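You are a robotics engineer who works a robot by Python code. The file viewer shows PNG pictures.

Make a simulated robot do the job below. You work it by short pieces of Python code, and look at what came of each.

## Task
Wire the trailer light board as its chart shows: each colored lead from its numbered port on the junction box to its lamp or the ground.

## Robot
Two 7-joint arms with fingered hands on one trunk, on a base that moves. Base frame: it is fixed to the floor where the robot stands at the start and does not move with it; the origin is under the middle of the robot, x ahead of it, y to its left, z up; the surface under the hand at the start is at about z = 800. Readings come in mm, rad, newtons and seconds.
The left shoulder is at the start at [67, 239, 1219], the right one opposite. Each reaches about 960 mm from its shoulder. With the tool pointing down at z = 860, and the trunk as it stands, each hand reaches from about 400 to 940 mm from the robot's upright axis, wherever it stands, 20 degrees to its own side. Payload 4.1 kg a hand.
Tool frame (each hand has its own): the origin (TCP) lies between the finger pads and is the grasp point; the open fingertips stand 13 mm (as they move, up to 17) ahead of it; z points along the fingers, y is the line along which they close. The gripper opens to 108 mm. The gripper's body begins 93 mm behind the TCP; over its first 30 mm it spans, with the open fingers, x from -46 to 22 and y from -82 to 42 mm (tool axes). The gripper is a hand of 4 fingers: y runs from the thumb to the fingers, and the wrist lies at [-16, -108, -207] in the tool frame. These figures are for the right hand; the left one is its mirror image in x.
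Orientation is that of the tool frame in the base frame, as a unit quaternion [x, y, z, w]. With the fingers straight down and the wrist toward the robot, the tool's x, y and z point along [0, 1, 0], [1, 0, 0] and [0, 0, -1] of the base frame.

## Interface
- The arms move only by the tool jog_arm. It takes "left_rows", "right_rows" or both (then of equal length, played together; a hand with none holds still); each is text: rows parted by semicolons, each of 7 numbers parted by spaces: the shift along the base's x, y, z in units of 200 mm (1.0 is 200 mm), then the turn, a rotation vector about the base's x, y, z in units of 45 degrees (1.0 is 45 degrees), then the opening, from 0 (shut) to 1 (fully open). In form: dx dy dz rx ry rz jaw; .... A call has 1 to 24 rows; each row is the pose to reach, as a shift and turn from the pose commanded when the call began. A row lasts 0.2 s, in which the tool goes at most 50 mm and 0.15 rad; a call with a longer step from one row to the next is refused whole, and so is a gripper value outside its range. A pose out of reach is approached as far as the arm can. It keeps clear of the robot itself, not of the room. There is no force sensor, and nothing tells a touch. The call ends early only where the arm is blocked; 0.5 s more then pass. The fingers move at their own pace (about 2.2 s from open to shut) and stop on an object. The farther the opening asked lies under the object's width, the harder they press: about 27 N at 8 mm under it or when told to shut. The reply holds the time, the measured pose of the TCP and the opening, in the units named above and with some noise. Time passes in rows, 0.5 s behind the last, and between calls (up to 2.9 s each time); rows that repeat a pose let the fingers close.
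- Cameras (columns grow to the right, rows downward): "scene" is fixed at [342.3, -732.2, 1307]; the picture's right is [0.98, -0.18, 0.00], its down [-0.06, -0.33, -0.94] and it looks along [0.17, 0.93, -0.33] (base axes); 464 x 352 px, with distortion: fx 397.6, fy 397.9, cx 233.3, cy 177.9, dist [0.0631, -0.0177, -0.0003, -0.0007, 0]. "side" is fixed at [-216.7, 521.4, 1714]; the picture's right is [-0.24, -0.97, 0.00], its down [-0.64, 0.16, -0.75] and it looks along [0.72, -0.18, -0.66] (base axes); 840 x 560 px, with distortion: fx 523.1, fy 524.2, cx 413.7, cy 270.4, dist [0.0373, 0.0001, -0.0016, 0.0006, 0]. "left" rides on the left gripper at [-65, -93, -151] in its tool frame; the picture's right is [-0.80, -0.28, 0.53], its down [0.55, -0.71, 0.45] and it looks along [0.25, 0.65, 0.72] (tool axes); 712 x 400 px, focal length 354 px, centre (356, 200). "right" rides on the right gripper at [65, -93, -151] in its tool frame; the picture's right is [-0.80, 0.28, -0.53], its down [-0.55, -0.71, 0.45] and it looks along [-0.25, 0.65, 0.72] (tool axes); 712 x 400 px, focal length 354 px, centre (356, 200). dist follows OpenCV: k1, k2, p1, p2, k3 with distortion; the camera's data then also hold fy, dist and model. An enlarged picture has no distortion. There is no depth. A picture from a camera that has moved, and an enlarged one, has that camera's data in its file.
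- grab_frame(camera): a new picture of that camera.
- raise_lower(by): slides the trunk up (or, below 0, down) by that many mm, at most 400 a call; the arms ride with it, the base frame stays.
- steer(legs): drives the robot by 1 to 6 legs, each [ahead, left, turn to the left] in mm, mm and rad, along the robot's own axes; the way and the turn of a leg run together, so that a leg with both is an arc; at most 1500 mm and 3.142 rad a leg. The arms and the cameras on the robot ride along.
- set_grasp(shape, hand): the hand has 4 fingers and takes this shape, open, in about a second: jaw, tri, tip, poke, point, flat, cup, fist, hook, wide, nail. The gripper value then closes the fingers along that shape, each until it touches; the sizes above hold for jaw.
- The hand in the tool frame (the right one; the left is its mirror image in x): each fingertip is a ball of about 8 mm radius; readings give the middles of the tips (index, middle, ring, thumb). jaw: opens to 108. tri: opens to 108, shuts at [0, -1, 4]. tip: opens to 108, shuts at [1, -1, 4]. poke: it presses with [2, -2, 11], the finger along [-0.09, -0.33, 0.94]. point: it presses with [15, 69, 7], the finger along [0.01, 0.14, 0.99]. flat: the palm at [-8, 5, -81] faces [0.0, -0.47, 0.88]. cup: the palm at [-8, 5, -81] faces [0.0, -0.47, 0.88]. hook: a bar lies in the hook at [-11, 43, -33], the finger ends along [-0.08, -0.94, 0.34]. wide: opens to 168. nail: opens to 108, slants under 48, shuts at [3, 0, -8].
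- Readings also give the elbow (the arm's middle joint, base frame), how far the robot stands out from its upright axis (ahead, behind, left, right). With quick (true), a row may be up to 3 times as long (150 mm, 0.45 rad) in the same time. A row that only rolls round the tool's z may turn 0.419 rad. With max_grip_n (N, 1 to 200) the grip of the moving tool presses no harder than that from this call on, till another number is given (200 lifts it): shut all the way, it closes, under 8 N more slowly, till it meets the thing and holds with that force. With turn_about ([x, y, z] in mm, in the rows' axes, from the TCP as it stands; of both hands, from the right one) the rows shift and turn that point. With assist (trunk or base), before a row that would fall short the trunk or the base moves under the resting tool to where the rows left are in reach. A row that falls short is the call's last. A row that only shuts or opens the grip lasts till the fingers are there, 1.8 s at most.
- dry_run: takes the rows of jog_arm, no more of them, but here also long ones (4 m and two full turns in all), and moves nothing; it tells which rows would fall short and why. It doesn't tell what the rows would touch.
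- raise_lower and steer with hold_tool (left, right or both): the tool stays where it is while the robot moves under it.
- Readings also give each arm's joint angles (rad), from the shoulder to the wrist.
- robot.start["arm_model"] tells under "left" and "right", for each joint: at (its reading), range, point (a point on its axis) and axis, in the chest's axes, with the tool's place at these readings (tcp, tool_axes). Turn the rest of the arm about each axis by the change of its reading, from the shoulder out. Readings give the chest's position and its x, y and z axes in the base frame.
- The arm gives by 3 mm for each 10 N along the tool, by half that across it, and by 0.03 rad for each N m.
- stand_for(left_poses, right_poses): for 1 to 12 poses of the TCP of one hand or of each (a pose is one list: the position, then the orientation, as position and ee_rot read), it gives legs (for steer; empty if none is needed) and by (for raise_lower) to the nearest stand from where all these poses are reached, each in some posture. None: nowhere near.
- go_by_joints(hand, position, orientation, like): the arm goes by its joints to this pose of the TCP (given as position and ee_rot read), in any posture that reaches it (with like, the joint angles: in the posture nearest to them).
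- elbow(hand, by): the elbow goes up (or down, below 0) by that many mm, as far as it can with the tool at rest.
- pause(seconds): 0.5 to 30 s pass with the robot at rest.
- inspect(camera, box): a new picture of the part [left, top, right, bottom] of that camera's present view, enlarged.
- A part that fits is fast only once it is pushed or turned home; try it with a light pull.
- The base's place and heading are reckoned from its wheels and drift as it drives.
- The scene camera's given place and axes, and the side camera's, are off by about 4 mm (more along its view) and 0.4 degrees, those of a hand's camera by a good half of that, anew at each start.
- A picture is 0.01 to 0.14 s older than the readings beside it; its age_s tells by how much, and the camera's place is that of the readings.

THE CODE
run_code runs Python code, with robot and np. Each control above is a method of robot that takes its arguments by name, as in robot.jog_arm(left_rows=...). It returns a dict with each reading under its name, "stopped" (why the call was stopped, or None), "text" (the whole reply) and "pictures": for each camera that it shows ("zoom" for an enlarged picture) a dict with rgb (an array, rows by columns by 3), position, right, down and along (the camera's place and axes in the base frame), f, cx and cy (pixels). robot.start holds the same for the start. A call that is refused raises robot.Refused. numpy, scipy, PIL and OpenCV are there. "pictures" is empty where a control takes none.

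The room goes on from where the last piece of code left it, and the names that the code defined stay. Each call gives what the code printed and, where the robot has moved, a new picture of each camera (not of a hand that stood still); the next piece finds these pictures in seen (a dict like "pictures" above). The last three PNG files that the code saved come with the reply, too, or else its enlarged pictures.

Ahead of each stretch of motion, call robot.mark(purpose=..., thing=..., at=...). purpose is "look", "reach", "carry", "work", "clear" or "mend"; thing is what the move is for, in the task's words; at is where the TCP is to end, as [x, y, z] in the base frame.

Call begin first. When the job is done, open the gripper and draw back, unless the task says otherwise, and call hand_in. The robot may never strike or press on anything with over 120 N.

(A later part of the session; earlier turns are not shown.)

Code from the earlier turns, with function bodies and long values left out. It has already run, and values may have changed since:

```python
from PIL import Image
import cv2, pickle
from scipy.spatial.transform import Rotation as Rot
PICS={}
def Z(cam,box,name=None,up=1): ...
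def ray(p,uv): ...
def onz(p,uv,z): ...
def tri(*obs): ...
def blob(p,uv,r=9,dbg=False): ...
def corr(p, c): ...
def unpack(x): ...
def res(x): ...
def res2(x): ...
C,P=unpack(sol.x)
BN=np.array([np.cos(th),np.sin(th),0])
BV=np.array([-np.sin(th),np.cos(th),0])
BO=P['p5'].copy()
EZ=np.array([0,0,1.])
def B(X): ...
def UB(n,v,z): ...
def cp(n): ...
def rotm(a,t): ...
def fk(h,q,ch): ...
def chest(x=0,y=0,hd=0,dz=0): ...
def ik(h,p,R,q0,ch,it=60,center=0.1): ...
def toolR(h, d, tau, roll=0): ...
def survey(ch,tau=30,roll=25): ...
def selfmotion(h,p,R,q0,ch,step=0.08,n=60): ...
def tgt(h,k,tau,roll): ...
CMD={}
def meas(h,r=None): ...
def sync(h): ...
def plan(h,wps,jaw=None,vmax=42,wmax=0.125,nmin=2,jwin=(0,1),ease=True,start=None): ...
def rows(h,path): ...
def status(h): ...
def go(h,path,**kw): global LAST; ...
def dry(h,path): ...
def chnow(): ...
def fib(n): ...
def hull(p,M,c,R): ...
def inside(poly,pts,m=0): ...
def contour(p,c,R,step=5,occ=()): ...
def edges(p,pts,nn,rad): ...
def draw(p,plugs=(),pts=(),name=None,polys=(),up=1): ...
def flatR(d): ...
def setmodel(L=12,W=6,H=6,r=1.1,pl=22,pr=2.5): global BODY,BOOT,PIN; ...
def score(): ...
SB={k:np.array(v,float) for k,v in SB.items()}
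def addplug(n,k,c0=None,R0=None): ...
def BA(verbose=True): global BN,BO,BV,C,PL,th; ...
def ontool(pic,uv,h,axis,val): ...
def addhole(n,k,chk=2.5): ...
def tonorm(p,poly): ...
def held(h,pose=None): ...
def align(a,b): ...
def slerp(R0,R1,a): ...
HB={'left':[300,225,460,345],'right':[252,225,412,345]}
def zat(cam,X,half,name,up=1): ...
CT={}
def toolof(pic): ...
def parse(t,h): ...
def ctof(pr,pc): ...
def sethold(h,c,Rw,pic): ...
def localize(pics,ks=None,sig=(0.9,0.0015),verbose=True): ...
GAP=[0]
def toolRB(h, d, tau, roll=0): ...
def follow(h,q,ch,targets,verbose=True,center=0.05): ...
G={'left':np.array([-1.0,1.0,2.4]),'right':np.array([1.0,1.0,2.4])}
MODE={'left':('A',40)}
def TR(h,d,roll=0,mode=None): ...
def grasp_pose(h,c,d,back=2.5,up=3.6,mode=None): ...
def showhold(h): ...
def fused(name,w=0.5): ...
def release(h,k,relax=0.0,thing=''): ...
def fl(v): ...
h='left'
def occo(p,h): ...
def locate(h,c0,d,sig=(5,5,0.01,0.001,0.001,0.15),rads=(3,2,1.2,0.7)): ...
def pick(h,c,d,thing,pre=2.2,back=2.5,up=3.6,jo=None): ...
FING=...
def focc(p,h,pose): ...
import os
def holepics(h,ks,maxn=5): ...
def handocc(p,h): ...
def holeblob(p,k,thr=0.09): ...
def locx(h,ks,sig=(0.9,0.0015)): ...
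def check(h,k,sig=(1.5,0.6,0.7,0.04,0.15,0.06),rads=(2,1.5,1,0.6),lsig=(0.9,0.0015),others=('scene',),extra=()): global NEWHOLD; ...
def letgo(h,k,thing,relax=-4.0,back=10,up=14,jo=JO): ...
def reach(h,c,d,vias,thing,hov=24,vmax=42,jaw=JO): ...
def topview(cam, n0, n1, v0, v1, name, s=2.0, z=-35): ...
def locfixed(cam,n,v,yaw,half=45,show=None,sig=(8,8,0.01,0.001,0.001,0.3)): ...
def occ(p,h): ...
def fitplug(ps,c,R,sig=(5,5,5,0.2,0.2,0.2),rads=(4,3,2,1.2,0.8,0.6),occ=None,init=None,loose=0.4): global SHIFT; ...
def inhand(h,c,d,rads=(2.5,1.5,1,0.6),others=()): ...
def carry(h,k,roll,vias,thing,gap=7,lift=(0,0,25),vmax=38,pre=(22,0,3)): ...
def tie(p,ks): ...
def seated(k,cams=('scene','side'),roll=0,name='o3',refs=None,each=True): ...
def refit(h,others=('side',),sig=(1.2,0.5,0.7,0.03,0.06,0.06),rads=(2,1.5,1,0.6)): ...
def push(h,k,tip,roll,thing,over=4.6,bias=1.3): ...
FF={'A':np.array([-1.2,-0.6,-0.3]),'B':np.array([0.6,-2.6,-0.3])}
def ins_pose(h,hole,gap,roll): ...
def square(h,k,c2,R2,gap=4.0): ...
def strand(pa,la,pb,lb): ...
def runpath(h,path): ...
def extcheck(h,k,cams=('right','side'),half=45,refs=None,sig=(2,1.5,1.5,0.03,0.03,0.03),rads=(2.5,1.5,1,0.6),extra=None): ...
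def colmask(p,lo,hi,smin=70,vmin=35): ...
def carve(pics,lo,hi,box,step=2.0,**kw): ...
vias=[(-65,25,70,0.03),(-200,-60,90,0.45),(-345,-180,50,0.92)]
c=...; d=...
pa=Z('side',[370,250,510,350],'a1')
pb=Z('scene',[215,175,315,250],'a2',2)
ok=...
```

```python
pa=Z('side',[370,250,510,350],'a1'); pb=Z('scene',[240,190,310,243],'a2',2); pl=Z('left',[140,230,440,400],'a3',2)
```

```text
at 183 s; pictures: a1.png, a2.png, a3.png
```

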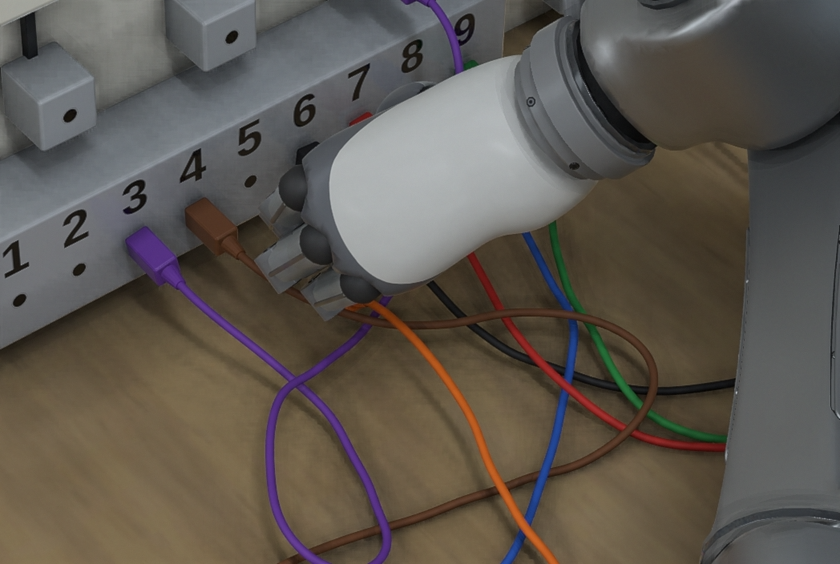

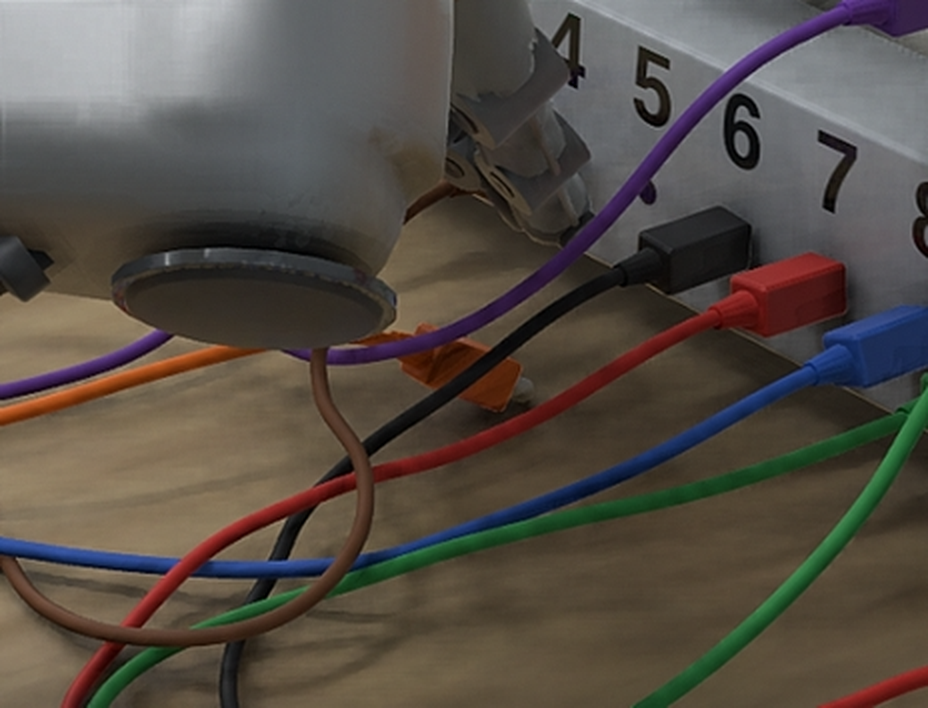

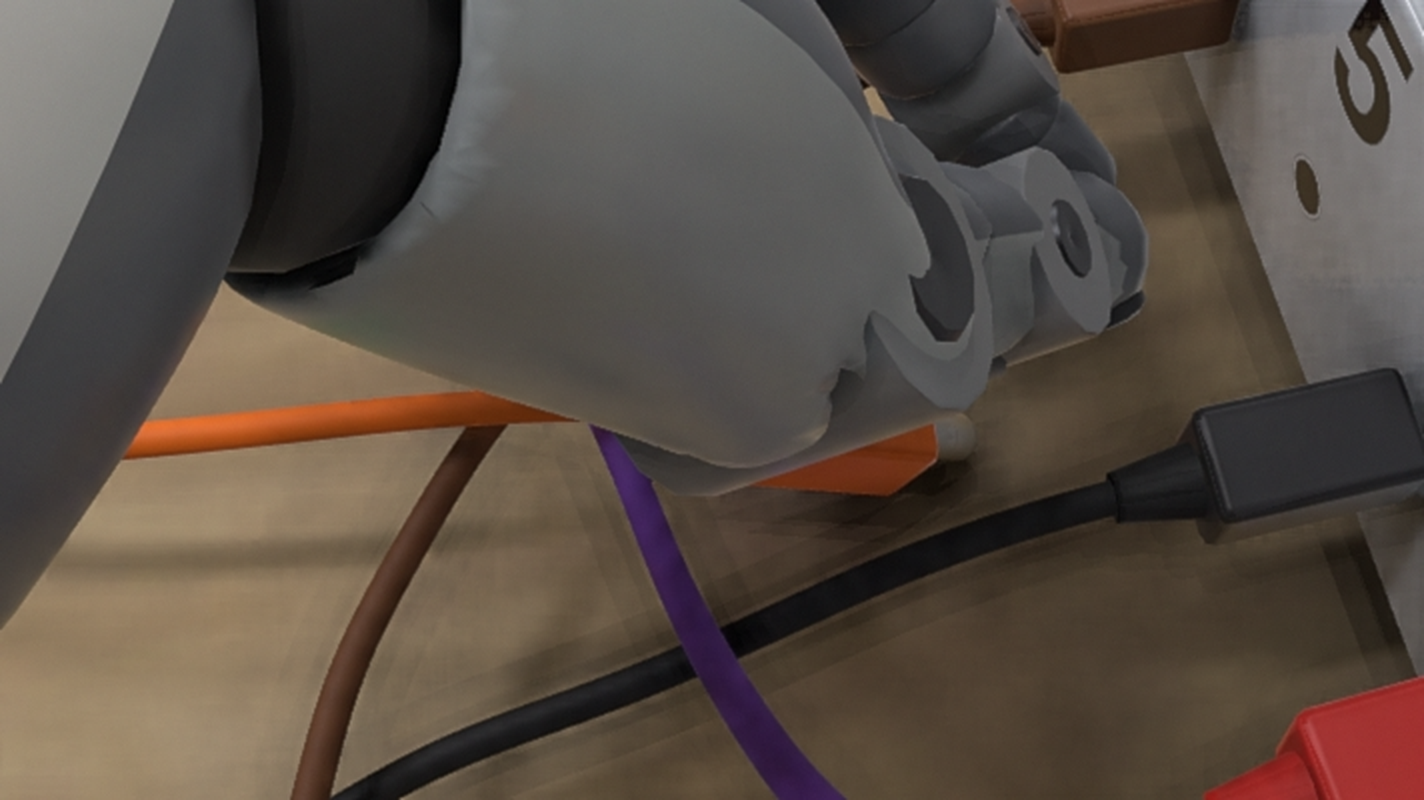

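```python
pb_=cp(pb); pl_=cp(pl)
X,e=tri((pb_,(526/2,391/2)),(pl_,(962/2,438/2))); print(B(X),e)
print(B(onz(pb_,(526/2,391/2),BO[2]-36.5)),B(onz(pl_,(962/2,438/2),BO[2]-36.5)))
```

```text
[-39.85  -7.26 -36.27] [0.6310424048794433, 0.6310424048793902]
[-39.16  -7.42 -36.5 ] [-40.25  -6.73 -36.5 ]
at 183 s; pictures: none, as the robot has not moved
```

```python
pl2=cp(Z('left',[250,290,380,363],'a3',2)); pb2=cp(Z('scene',[261,205,289,226],'a2',2))
tipX=UB(-39.8,-7.2,-36.4)
def omask(p): return colmask(p,3,18,smin=175,vmin=55)
ms=[omask(pl2),omask(pb2)]
Image.fromarray(np.hstack([cv2.resize((m*255).astype(np.uint8),(600,400)) for m in ms])).save('a1.png')
```

```text
at 183 s; pictures: a3.png, a2.png, a1.png
```

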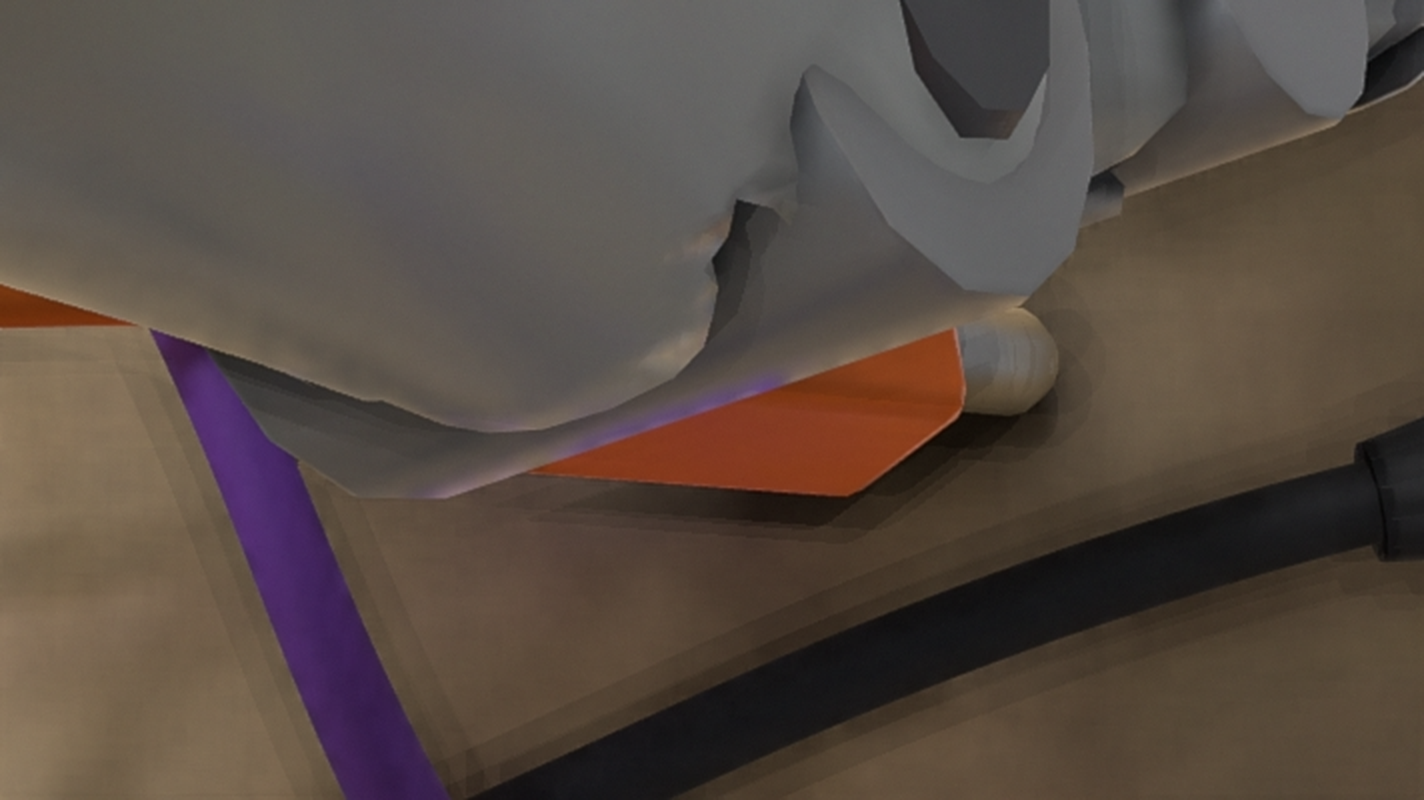

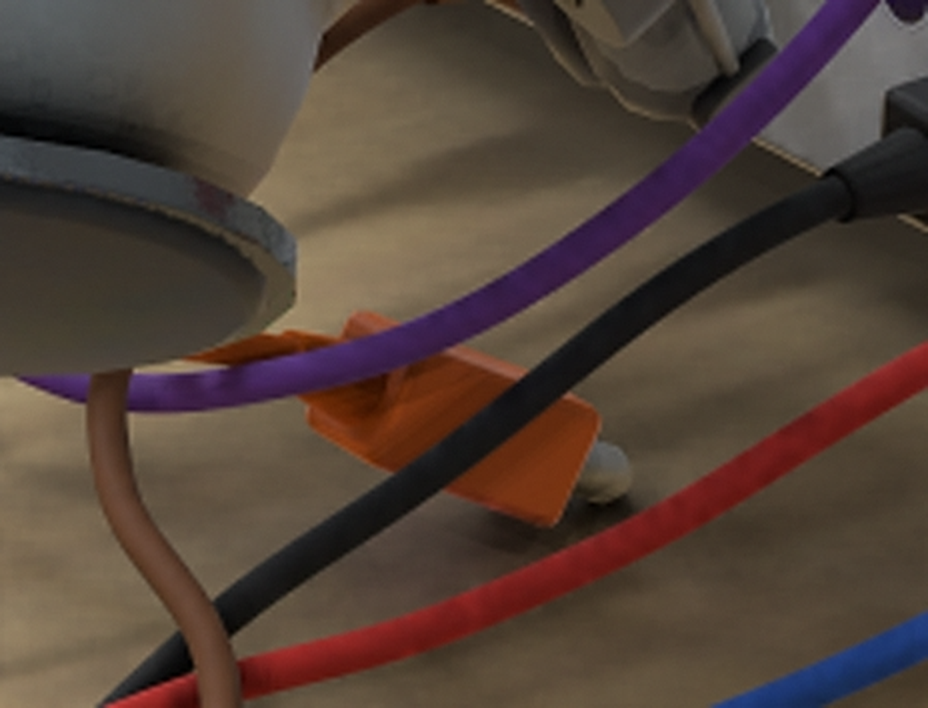

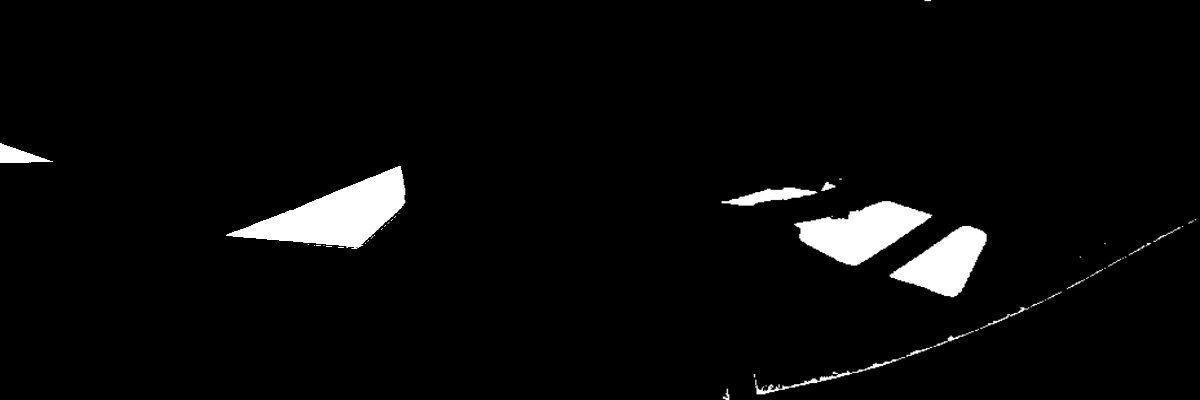

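```python
oc=[[np.array([[0,0],[712,0],[712,40],[520,155],[478,168],[262,240],[170,252],[0,170]],float)],
    [np.array([[0,175],[130,170],[250,125],[440,-5],[464,10],[270,150],[140,200],[0,215]],float),np.array([[95,295],[300,140],[425,80],[430,115],[315,175],[110,325]],float),np.array([[0,0],[170,0],[165,150],[145,200],[0,200]],float)]]
best=None
for pit in (25,35,45):
  for yw in (-25,-12,0):
    for rl in (-15,0,15):
        dd=np.cos(np.radians(pit))*(BN*np.cos(np.radians(yw))+BV*np.sin(np.radians(yw)))-EZ*np.sin(np.radians(pit))
        y=np.cross(EZ,dd); y/=np.linalg.norm(y); R=np.c_[dd,y,np.cross(dd,y)]@Rot.from_rotvec([np.radians(rl),0,0]).as_matrix()
        try: cc,RR_,i=fitplug([pl2,pb2],tipX-dd*19.3,R,sig=(2,2,2,0.4,0.3,0.3),occ=oc,rads=(2.5,1.5,1,0.6),loose=0.7)
        except Exception as e: continue
        sc_=i['inl']*i['n']
        if best is None or sc_>best[0]: best=(sc_,cc,RR_,i)
_,cO,RO,i=best
print(B(cO),'axes',(RO.T@np.c_[BN,BV,EZ]).round(2),i['inl'],i['n'],i['shift'])
ims=[draw(pl2,[(cO,RO)],polys=oc[0]),draw(pb2,[(cO+i['shift'],RO)],polys=oc[1])]
Image.fromarray(np.hstack([cv2.resize(m,None,fx=480/m.shape[0],fy=480/m.shape[0]) for m in ims])).save('o2.png')
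```

```text
[-57.34  -5.22 -27.06] axes [[ 0.87 -0.08 -0.48]
 [ 0.08  1.   -0.03]
 [ 0.49 -0.01  0.87]] 0.926829268292683 123 [ 0.77 -0.22  0.06]
at 183 s; pictures: o2.png
```

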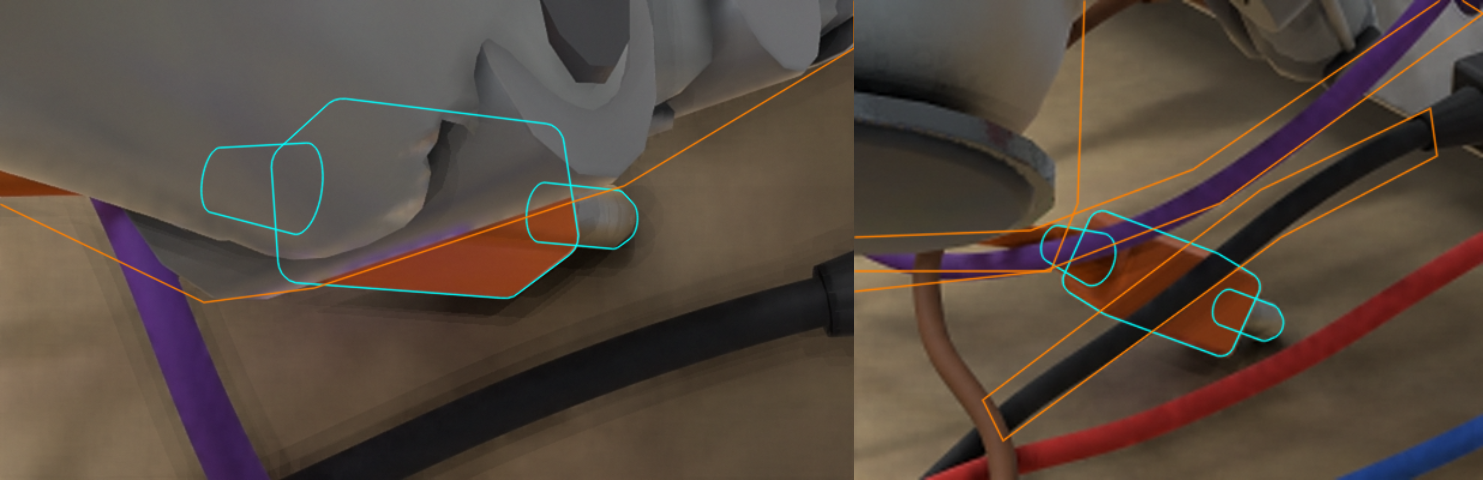

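```python
pb_=cp(pb); pl_=cp(pl)
strand(pb_,[(u/2,v/2) for u,v in [(622,275),(580,297),(540,325),(500,355),(460,385),(420,415),(380,445)]],pl_,[(u/2,v/2) for u,v in [(1115,500),(1000,530),(900,570),(800,610),(700,652),(600,690),(500,727),(400,770),(345,798)]])
strand(pb_,[(u/2,v/2) for u,v in [(640,185),(600,228),(560,267),(520,298),(480,322),(440,338),(400,349),(350,355)]],pl_,[(u/2,v/2) for u,v in [(600,430),(630,480),(660,560),(700,650),(740,720),(790,798)]])
def boxd(X,c,half): q=np.maximum(np.abs(X-c)-half,0); return np.linalg.norm(q,axis=-1)
def clear2(tau,up,roll,back=2.8):
    R=toolR(h,BN,tau,roll); Rr=R@toolR(h,BN,tau,0).T
    g=P['p5']-BN*(12+back)+Rr@EZ*up; p=g-R@G[h]; out=[]
    for idx,vv in (((0,1),-30),((3,4),30)):
        m=9
        for j in idx:
            (a,ra),(b,rb)=FING[j]
            for t in np.linspace(0,1,9):
                X=B(p+R@(np.array(a)*(1-t)+np.array(b)*t)); m=min(m,boxd(X,np.array([-12,vv,0]),np.array([12,6,6]))-(ra*(1-t)+rb*t))
        out.append(round(m,1))
    return out
for tau in (40,33,28):
    for up in (4.4,3,2):
        print(tau,up,[(r_,clear2(tau,up,r_)) for r_ in (4.5,8,12)])
```

```text
[-32. -29.  -2.] [-42. -28.  -5.] [-54. -28.  -9.] [-65. -29. -13.] [-76. -30. -17.] [-88. -30. -21.] [-99. -31. -25.] 
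[-66. -61.  40.] [-68. -56.  28.] [-70. -52.  18.] [-73. -44.   8.] [-76. -35.  -0.] [-78. -24.  -7.] [-80. -14. -13.] [-84.  -3. -19.] 
40 4.4 [(4.5, [np.float64(-2.5), np.float64(-0.4)]), (8, [np.float64(-1.1), np.float64(-1.7)]), (12, [np.float64(0.5), np.float64(-3.4)])]
40 3 [(4.5, [np.float64(-3.6), np.float64(-1.3)]), (8, [np.float64(-2.3), np.float64(-2.8)]), (12, [np.float64(-0.7), np.float64(-4.4)])]
40 2 [(4.5, [np.float64(-4.6), np.float64(-2.1)]), (8, [np.float64(-3.1), np.float64(-3.5)]), (12, [np.float64(-1.6), np.float64(-5.0)])]
33 4.4 [(4.5, [np.float64(-1.9), np.float64(0.1)]), (8, [np.float64(-0.5), np.float64(-1.2)]), (12, [np.float64(1.1), np.float64(-2.8)])]
33 3 [(4.5, [np.float64(-3.1), np.float64(-0.8)]), (8, [np.float64(-1.7), np.float64(-2.1)]), (12, [np.float64(-0.2), np.float64(-3.8)])]
33 2 [(4.5, [np.float64(-3.8), np.float64(-1.5)]), (8, [np.float64(-2.5), np.float64(-2.9)]), (12, [np.float64(-1.0), np.float64(-4.5)])]
28 4.4 [(4.5, [np.float64(-1.5), np.float64(0.5)]), (8, [np.float64(-0.1), np.float64(-0.9)]), (12, [np.float64(1.3), np.float64(-2.5)])]
28 3 [(4.5, [np.float64(-2.7), np.float64(-0.5)]), (8, [np.float64(-1.4), np.float64(-1.9)]), (12, [np.float64(0.2), np.float64(-3.4)])]
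28 2 [(4.5, [np.float64(-3.5), np.float64(-1.2)]), (8, [np.float64(-2.2), np.float64(-2.5)]), (12, [np.float64(-0.7), np.float64(-4.2)])]
at 183 s; pictures: none, as the robot has not moved
```

```python
def gpose2(c,Rp,tau=40,back=3.0,up=3.2):
    d=Rp[:,0]; R=toolR(h,d,tau); u=EZ-d*(EZ@d); u/=np.linalg.norm(u)
    return c-d*back+u*up-R@G[h],R
pg,Rg=gpose2(cO,RO,tau=42)
print(B(pg),'cam',B(pg+Rg@CT[h][0]))
ph=pg+EZ*27-BN*1.5+BV*1.0
path=plan(h,[(ph,Rg)],vmax=14,wmax=0.11,jaw=0.17)
robot.mark(purpose="mend",thing="orange plug that slipped from the fingers",at=fl(pg))
r=robot.dry_run(left_rows=rows(h,path+[(pg,Rg,0.17)])); print(len(path),r['text'])
# lamp face
ps_=cp(Z('scene',[300,140,350,185],'a1')); pr_=cp(Z('right',[20,180,140,260],'a2'))
```

```text
[-60.01  -5.97 -20.69] cam [ -41.67 -101.45  141.22]
7 every row is in reach
left fingertips at the last pose, as now bent (base frame): [[643.0, 283.0, 815.0], [623.0, 268.0, 869.0], [606.0, 258.0, 874.0], [646.0, 275.0, 816.0]]
at 183 s; pictures: scene, side, a1.png, a2.png
```

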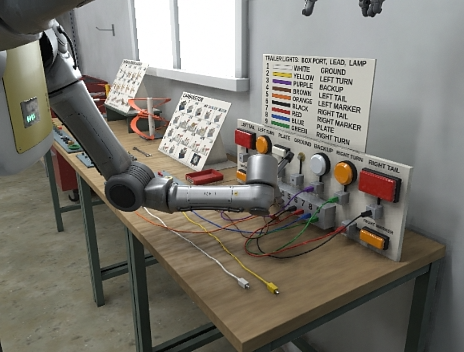

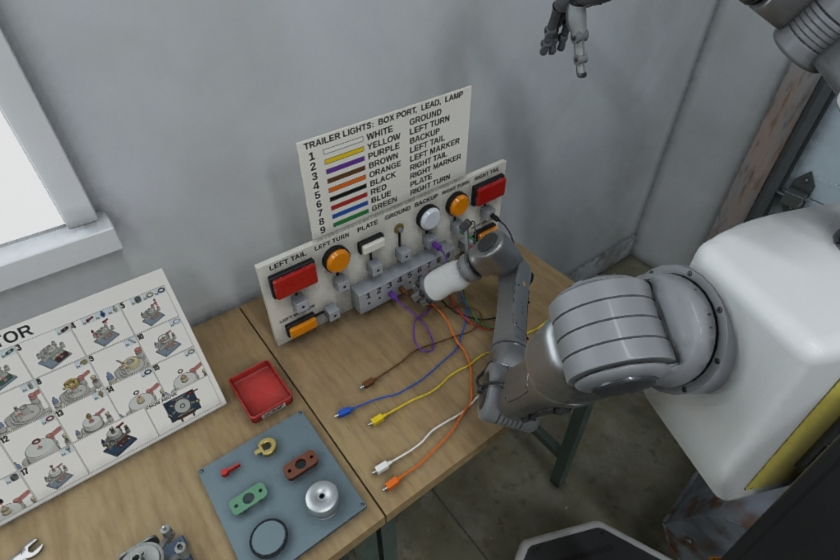

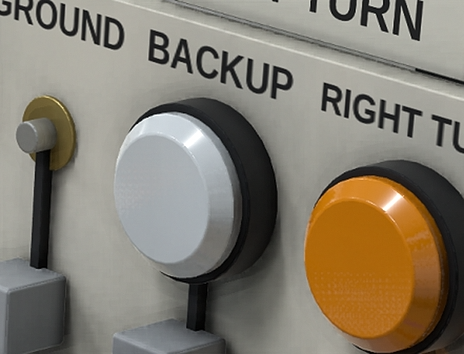

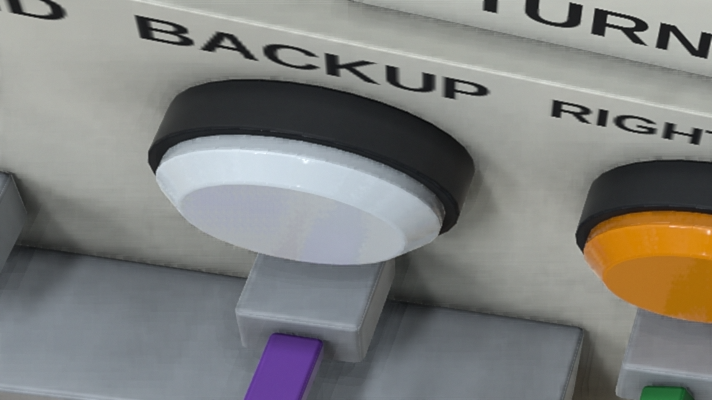

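```python
ok=go(h,path)
pl2=cp(zat(h,cO,40,'a3',2)); pb2=cp(zat('scene',cO,45,'a2',2)); 
cF=cO.copy()
ims=[draw(pl2,[(cO,RO)],polys=occo(pl2,h)),draw(pb2,[(cO,RO)])]
Image.fromarray(np.hstack([cv2.resize(m,None,fx=480/m.shape[0],fy=480/m.shape[0]) for m in ims])).save('o2.png')
```

```text
left B [-61.4   -5.42   5.06] err [ 0.1  -0.46 -1.24] rot err [0.1  0.01 0.04] w 19.3 q [ 0.52  0.04 -0.27  1.29 -0.47 -1.96  2.15] elbow [-405.   86.  138.] chest z 1298.0
  tips [-0.9, 15.6, 3.5] [0.3, -18.0, 3.8] clock 184.9
at 185 s; pictures: scene, left, side, a3.png, a2.png, o2.png
```

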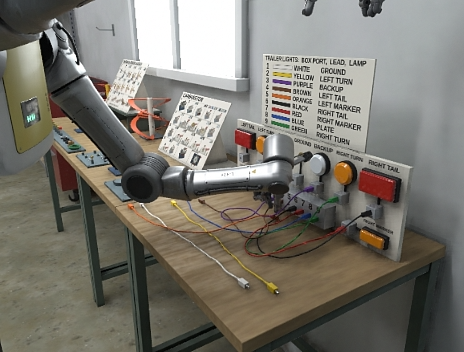

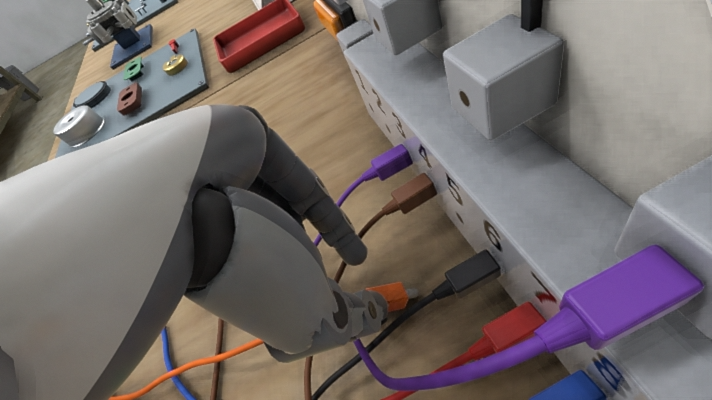

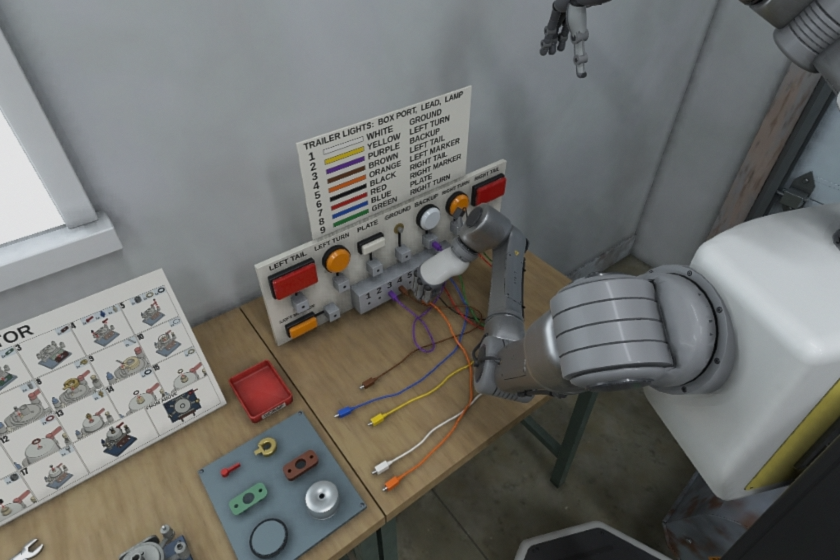

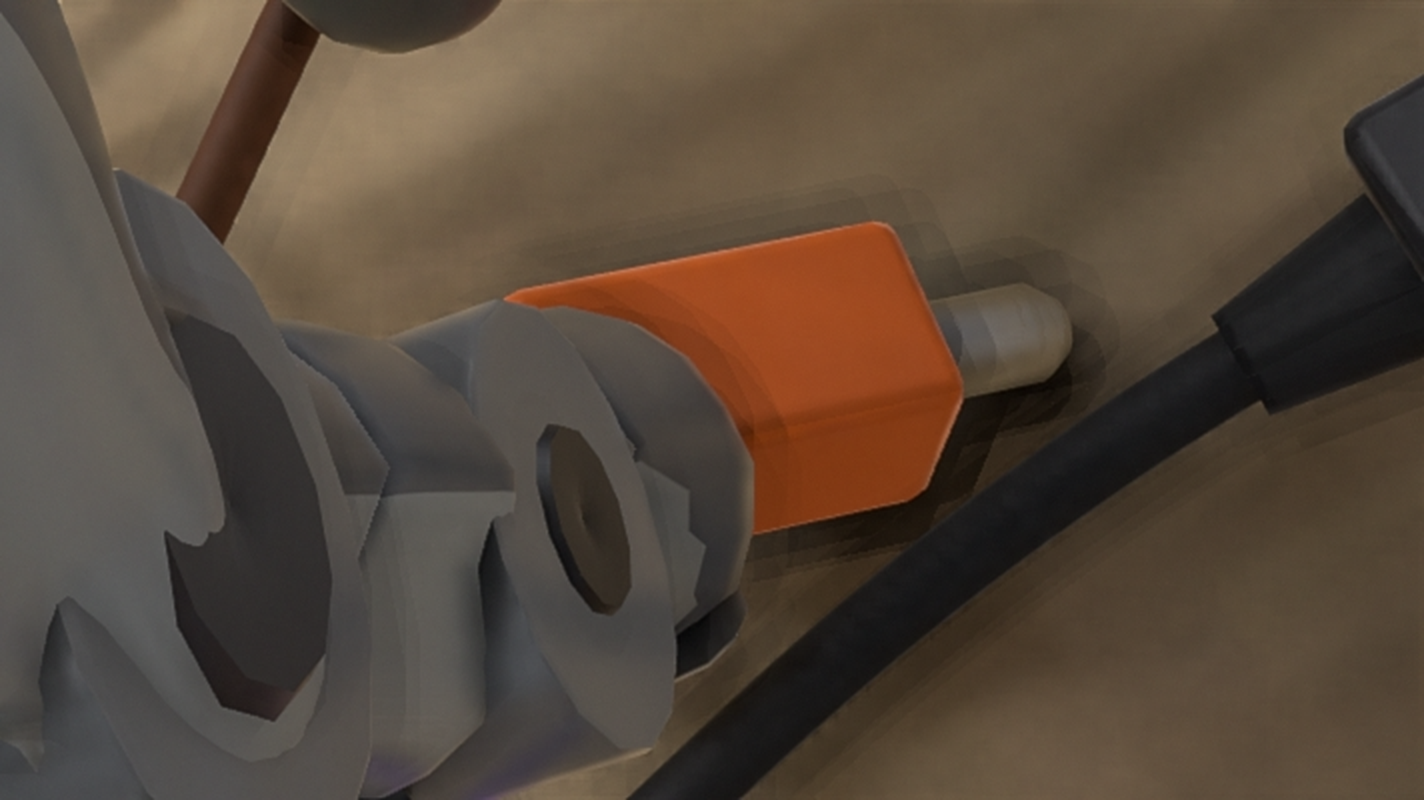

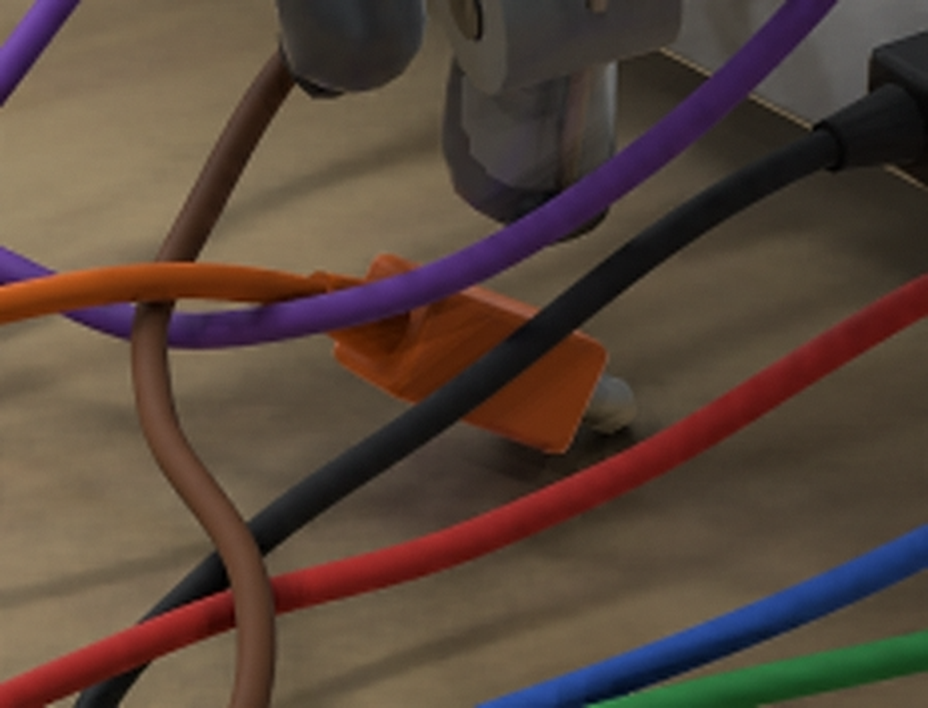

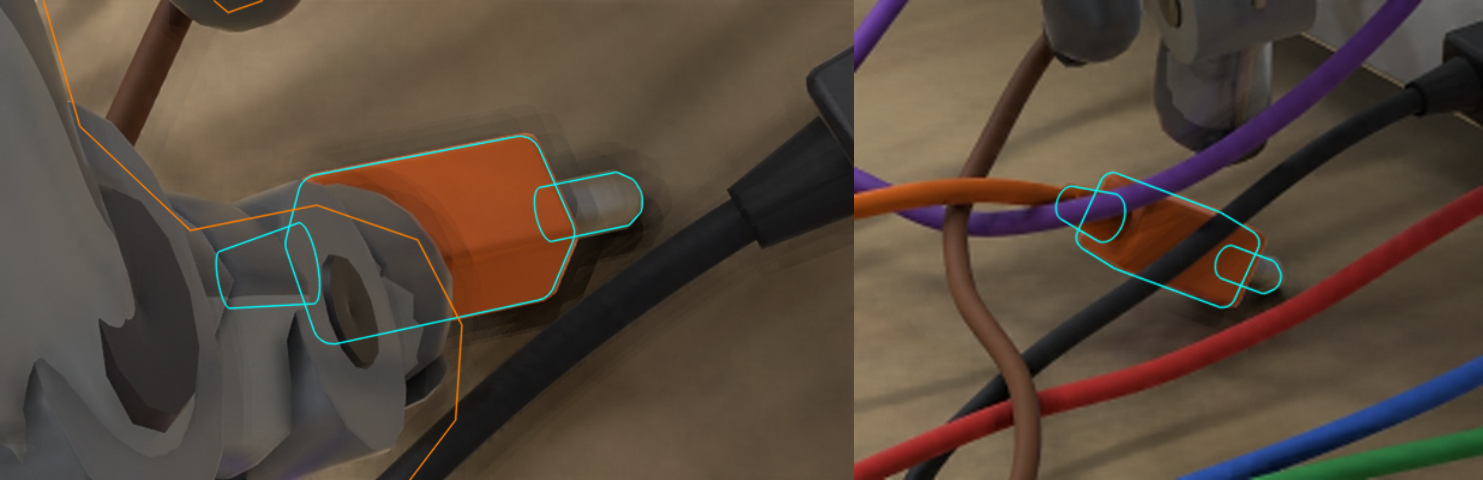

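```python
pt,Rt=toolof(PICS['a3']); off=CMD[h][0]-pt; print(off@np.c_[BN,BV,EZ])
pg,Rg=gpose2(cO+off,RO,tau=42,back=3.0,up=3.0)
robot.mark(purpose="mend",thing="orange plug that slipped from the fingers",at=fl(pg))
path=plan(h,[(pg+EZ*10+BV*0.8,Rg),(pg,Rg)],vmax=8,ease=False,jaw=0.17)+[(pg,Rg,0.0)]
ok=go(h,path)
Z(h,HB[h],'a'); p=fused('a'); pt,Rt=toolof(PICS['a']); g=pt+Rt@G[h]; y=Rt[:,1]; c0=cO+y*((g-cO)@y)
ps_=cp(zat('scene',cO,45,'a2',2))
c2,R2,i=fitplug([p],c0,RO,sig=(2,0.5,1,0.05,0.12,0.08),occ=[occ(p,h)],rads=(2.5,1.5,1,0.6))
sethold(h,c2,R2,PICS['a']); showhold(h); print(i['x'],i['inl'],i['n']); os.remove('a.png')
ims=[draw(p,[(c2,R2)],up=2)[60:700,250:1150],draw(ps_,[(c2,R2)])]
Image.fromarray(np.hstack([cv2.resize(m,None,fx=480/m.shape[0],fy=480/m.shape[0]) for m in ims])).save('o2.png')
```

```text
[-1.31 -0.92 -0.04]
left B [-61.62  -6.2  -21.44] err [-0.21  0.68 -0.53] rot err [ 0.01 -0.12  0.03] w 6.5 q [ 0.5   0.04 -0.27  1.23 -0.47 -1.9   2.2 ] elbow [-412.   86.  138.] chest z 1298.0
  tips [-0.5, 11.4, 4.3] [-1.1, -11.0, 3.1] clock 187.3
 hold: centre [ 9.57  0.79 -3.06] tip [30.92  1.41  0.81] rpy [ -4.34 -10.32   1.24]
[ 3.63 -0.22  0.59 -0.04 -0.22  0.02] 0.7653061224489796 98
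at 187 s; pictures: scene, left, side, a2.png, o2.png
```

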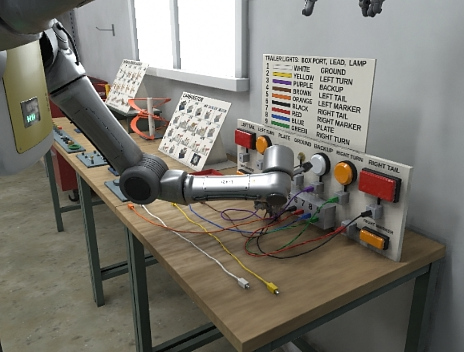

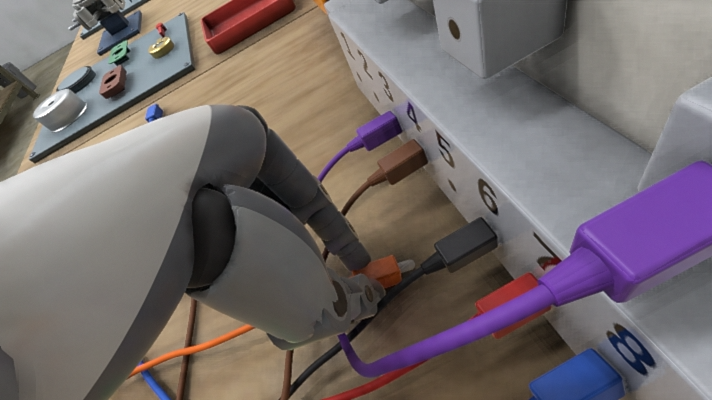

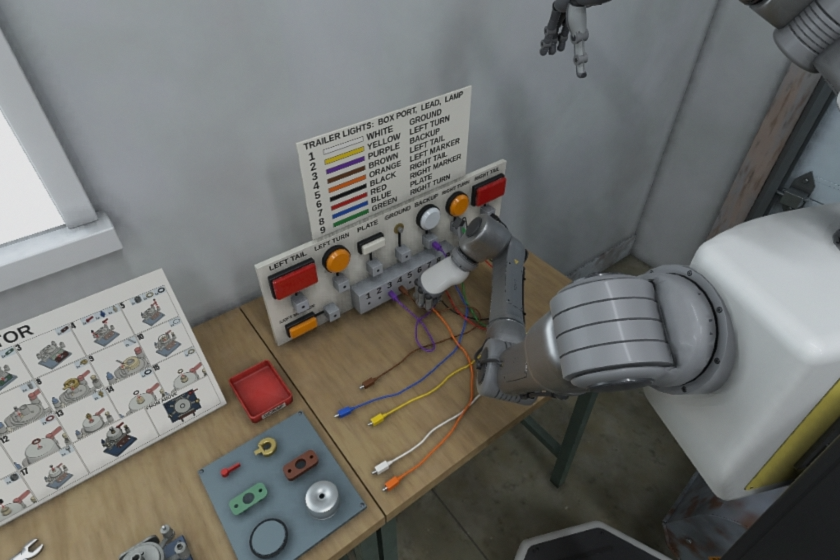

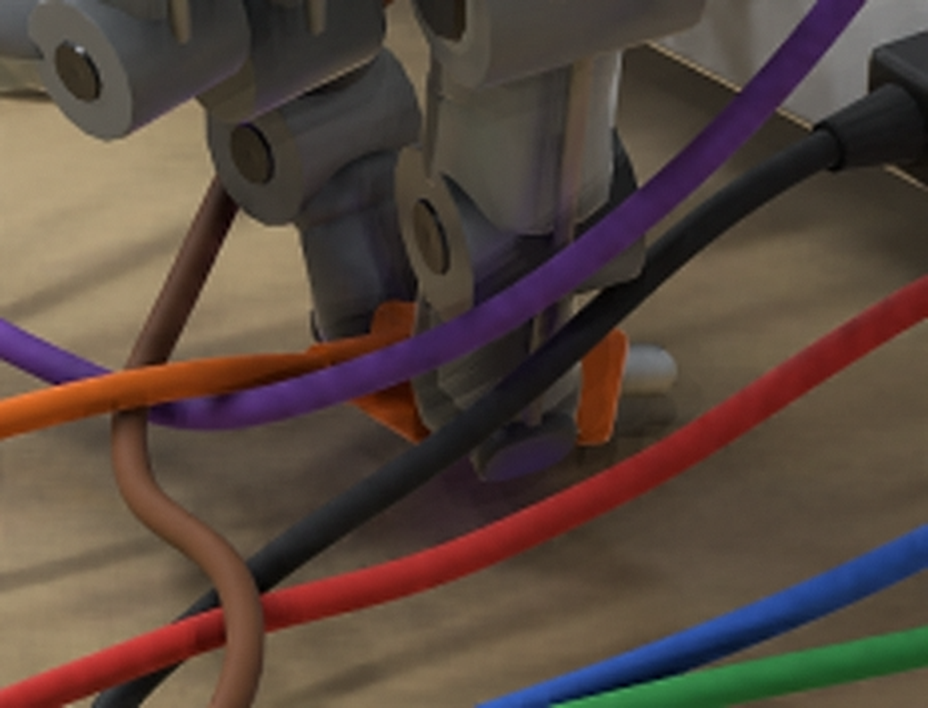

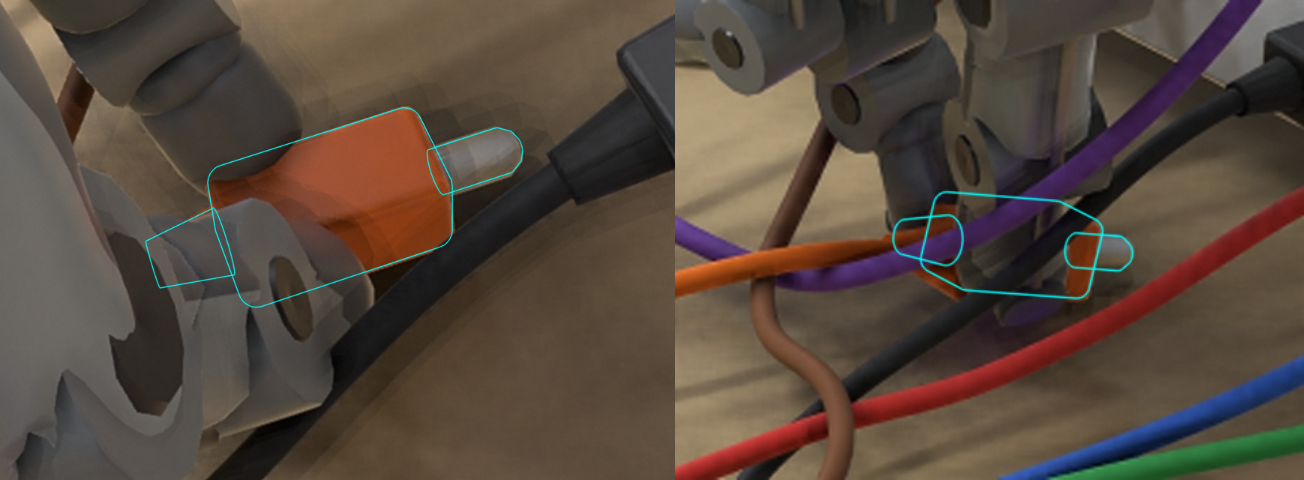

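```python
def clear3(k,roll,nb):
    p,R=ins_pose(h,P[k],-9.7,roll); f=FF[MODE[h][0]]; p=p-(BN*f[0]+BV*f[1]+EZ*f[2]); out=[]
    for idx in ((0,1),(3,4)):
        m=19
        for j in idx:
            (a,ra),(b,rb)=FING[j]
            for t in np.linspace(0,1,9):
                X=B(p+R@(np.array(a)*(1-t)+np.array(b)*t))
                for kk in nb: m=min(m,boxd(X,np.array(SB[kk])+[-12,0,0],np.array([12,6,6]))-(ra*(1-t)+rb*t))
        out.append(round(float(m),1))
    return out
print([(r_,clear3('p5',r_,['p4','p6'])) for r_ in (2,4.5,7,9,12)])
pi_,Ri=ins_pose(h,P['p5'],7,7); print(B(pi_),'cam',B(pi_+Ri@CT[h][0]+BN*17))
p0,R0=CMD[h]
path=plan(h,[(p0+EZ*14+BV*1,slerp(R0,Ri,0.15)),(pi_-BN*10+EZ*3,slerp(R0,Ri,0.85)),(pi_,Ri)],vmax=11,wmax=0.09)
print(len(path)); print(robot.dry_run(left_rows=rows(h,path))['text'])
```

```text
[(2, [-3.3, -0.0]), (4.5, [-2.3, -1.0]), (7, [-1.4, -2.0]), (9, [-0.6, -2.7]), (12, [0.5, -3.9])]
[-38.79  -0.55   4.45] cam [-44.82 -72.25 177.65]
7
every row is in reach
left fingertips at the last pose, as now bent (base frame): [[658.0, 302.0, 839.0], [626.0, 279.0, 888.0], [608.0, 269.0, 887.0], [666.0, 281.0, 843.0]]
at 187 s; pictures: scene, side
```

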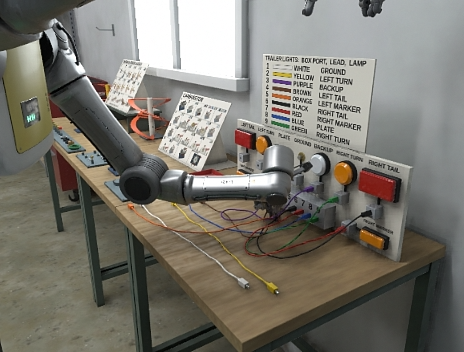

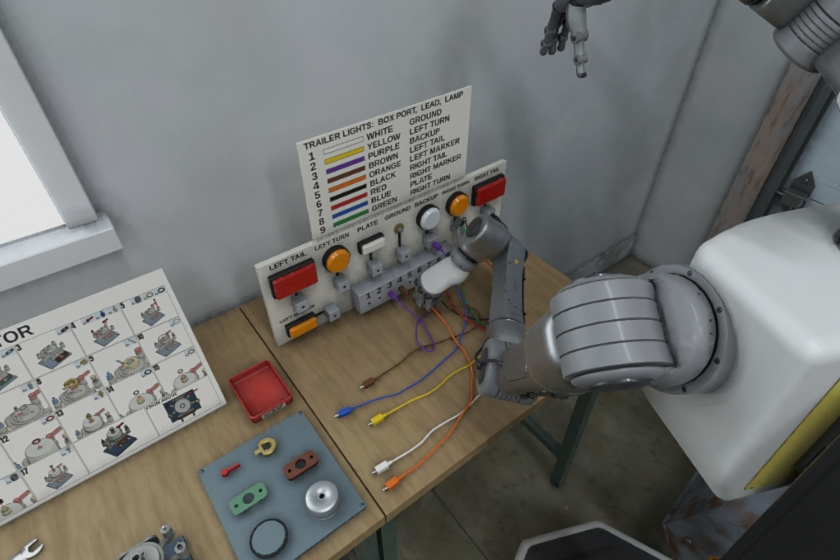

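```python
pi_,Ri=ins_pose(h,P['p5'],7,4.5); p0,R0=CMD[h]
path=plan(h,[(p0+EZ*14+BV*1,slerp(R0,Ri,0.15)),(pi_-BN*10+EZ*3,slerp(R0,Ri,0.85)),(pi_,Ri)],vmax=11,wmax=0.09)
robot.mark(purpose="carry",thing="orange lead to port 5",at=fl(pi_)); GAP[0]=7
ok=go(h,path)
if ok: c2,R2,tip=check(h,'p5',sig=(1,0.5,0.6,0.04,0.12,0.05))
```

```text
left B [-37.99  -0.3    4.36] err [ 0.81  0.46 -0.08] rot err [ 0.03 -0.2  -0.32] w 6.1 q [ 0.43  0.06 -0.29  1.36 -0.56 -1.77  2.4 ] elbow [-428.  107.  122.] chest z 1297.8
  tips [-0.5, 11.4, 4.3] [-1.1, -11.0, 3.1] clock 189.4
 loc ['p5', 'GND', 'p2', 'PLATE', 'p1'] [ 0.62 -0.11 -0.63] [ 0.02 -0.01 -0.06] res 0.09
hand tip [-6.8  -0.34  0.78] axis [ 1.   -0.04  0.04] slip [0.06 0.05 0.05] [-0.3 -1.7 -2. ] inl 0.81 100
both tip [-6.9  -0.56  1.54] axis [ 1.   -0.05  0.08] slip [ 0.03  0.13 -0.14] [ 0.1 -4.1 -3.1] inl 0.74 140
 tool-cmd [1.36 1.05 0.26]
at 189 s; pictures: scene, left, side, o1.png
```

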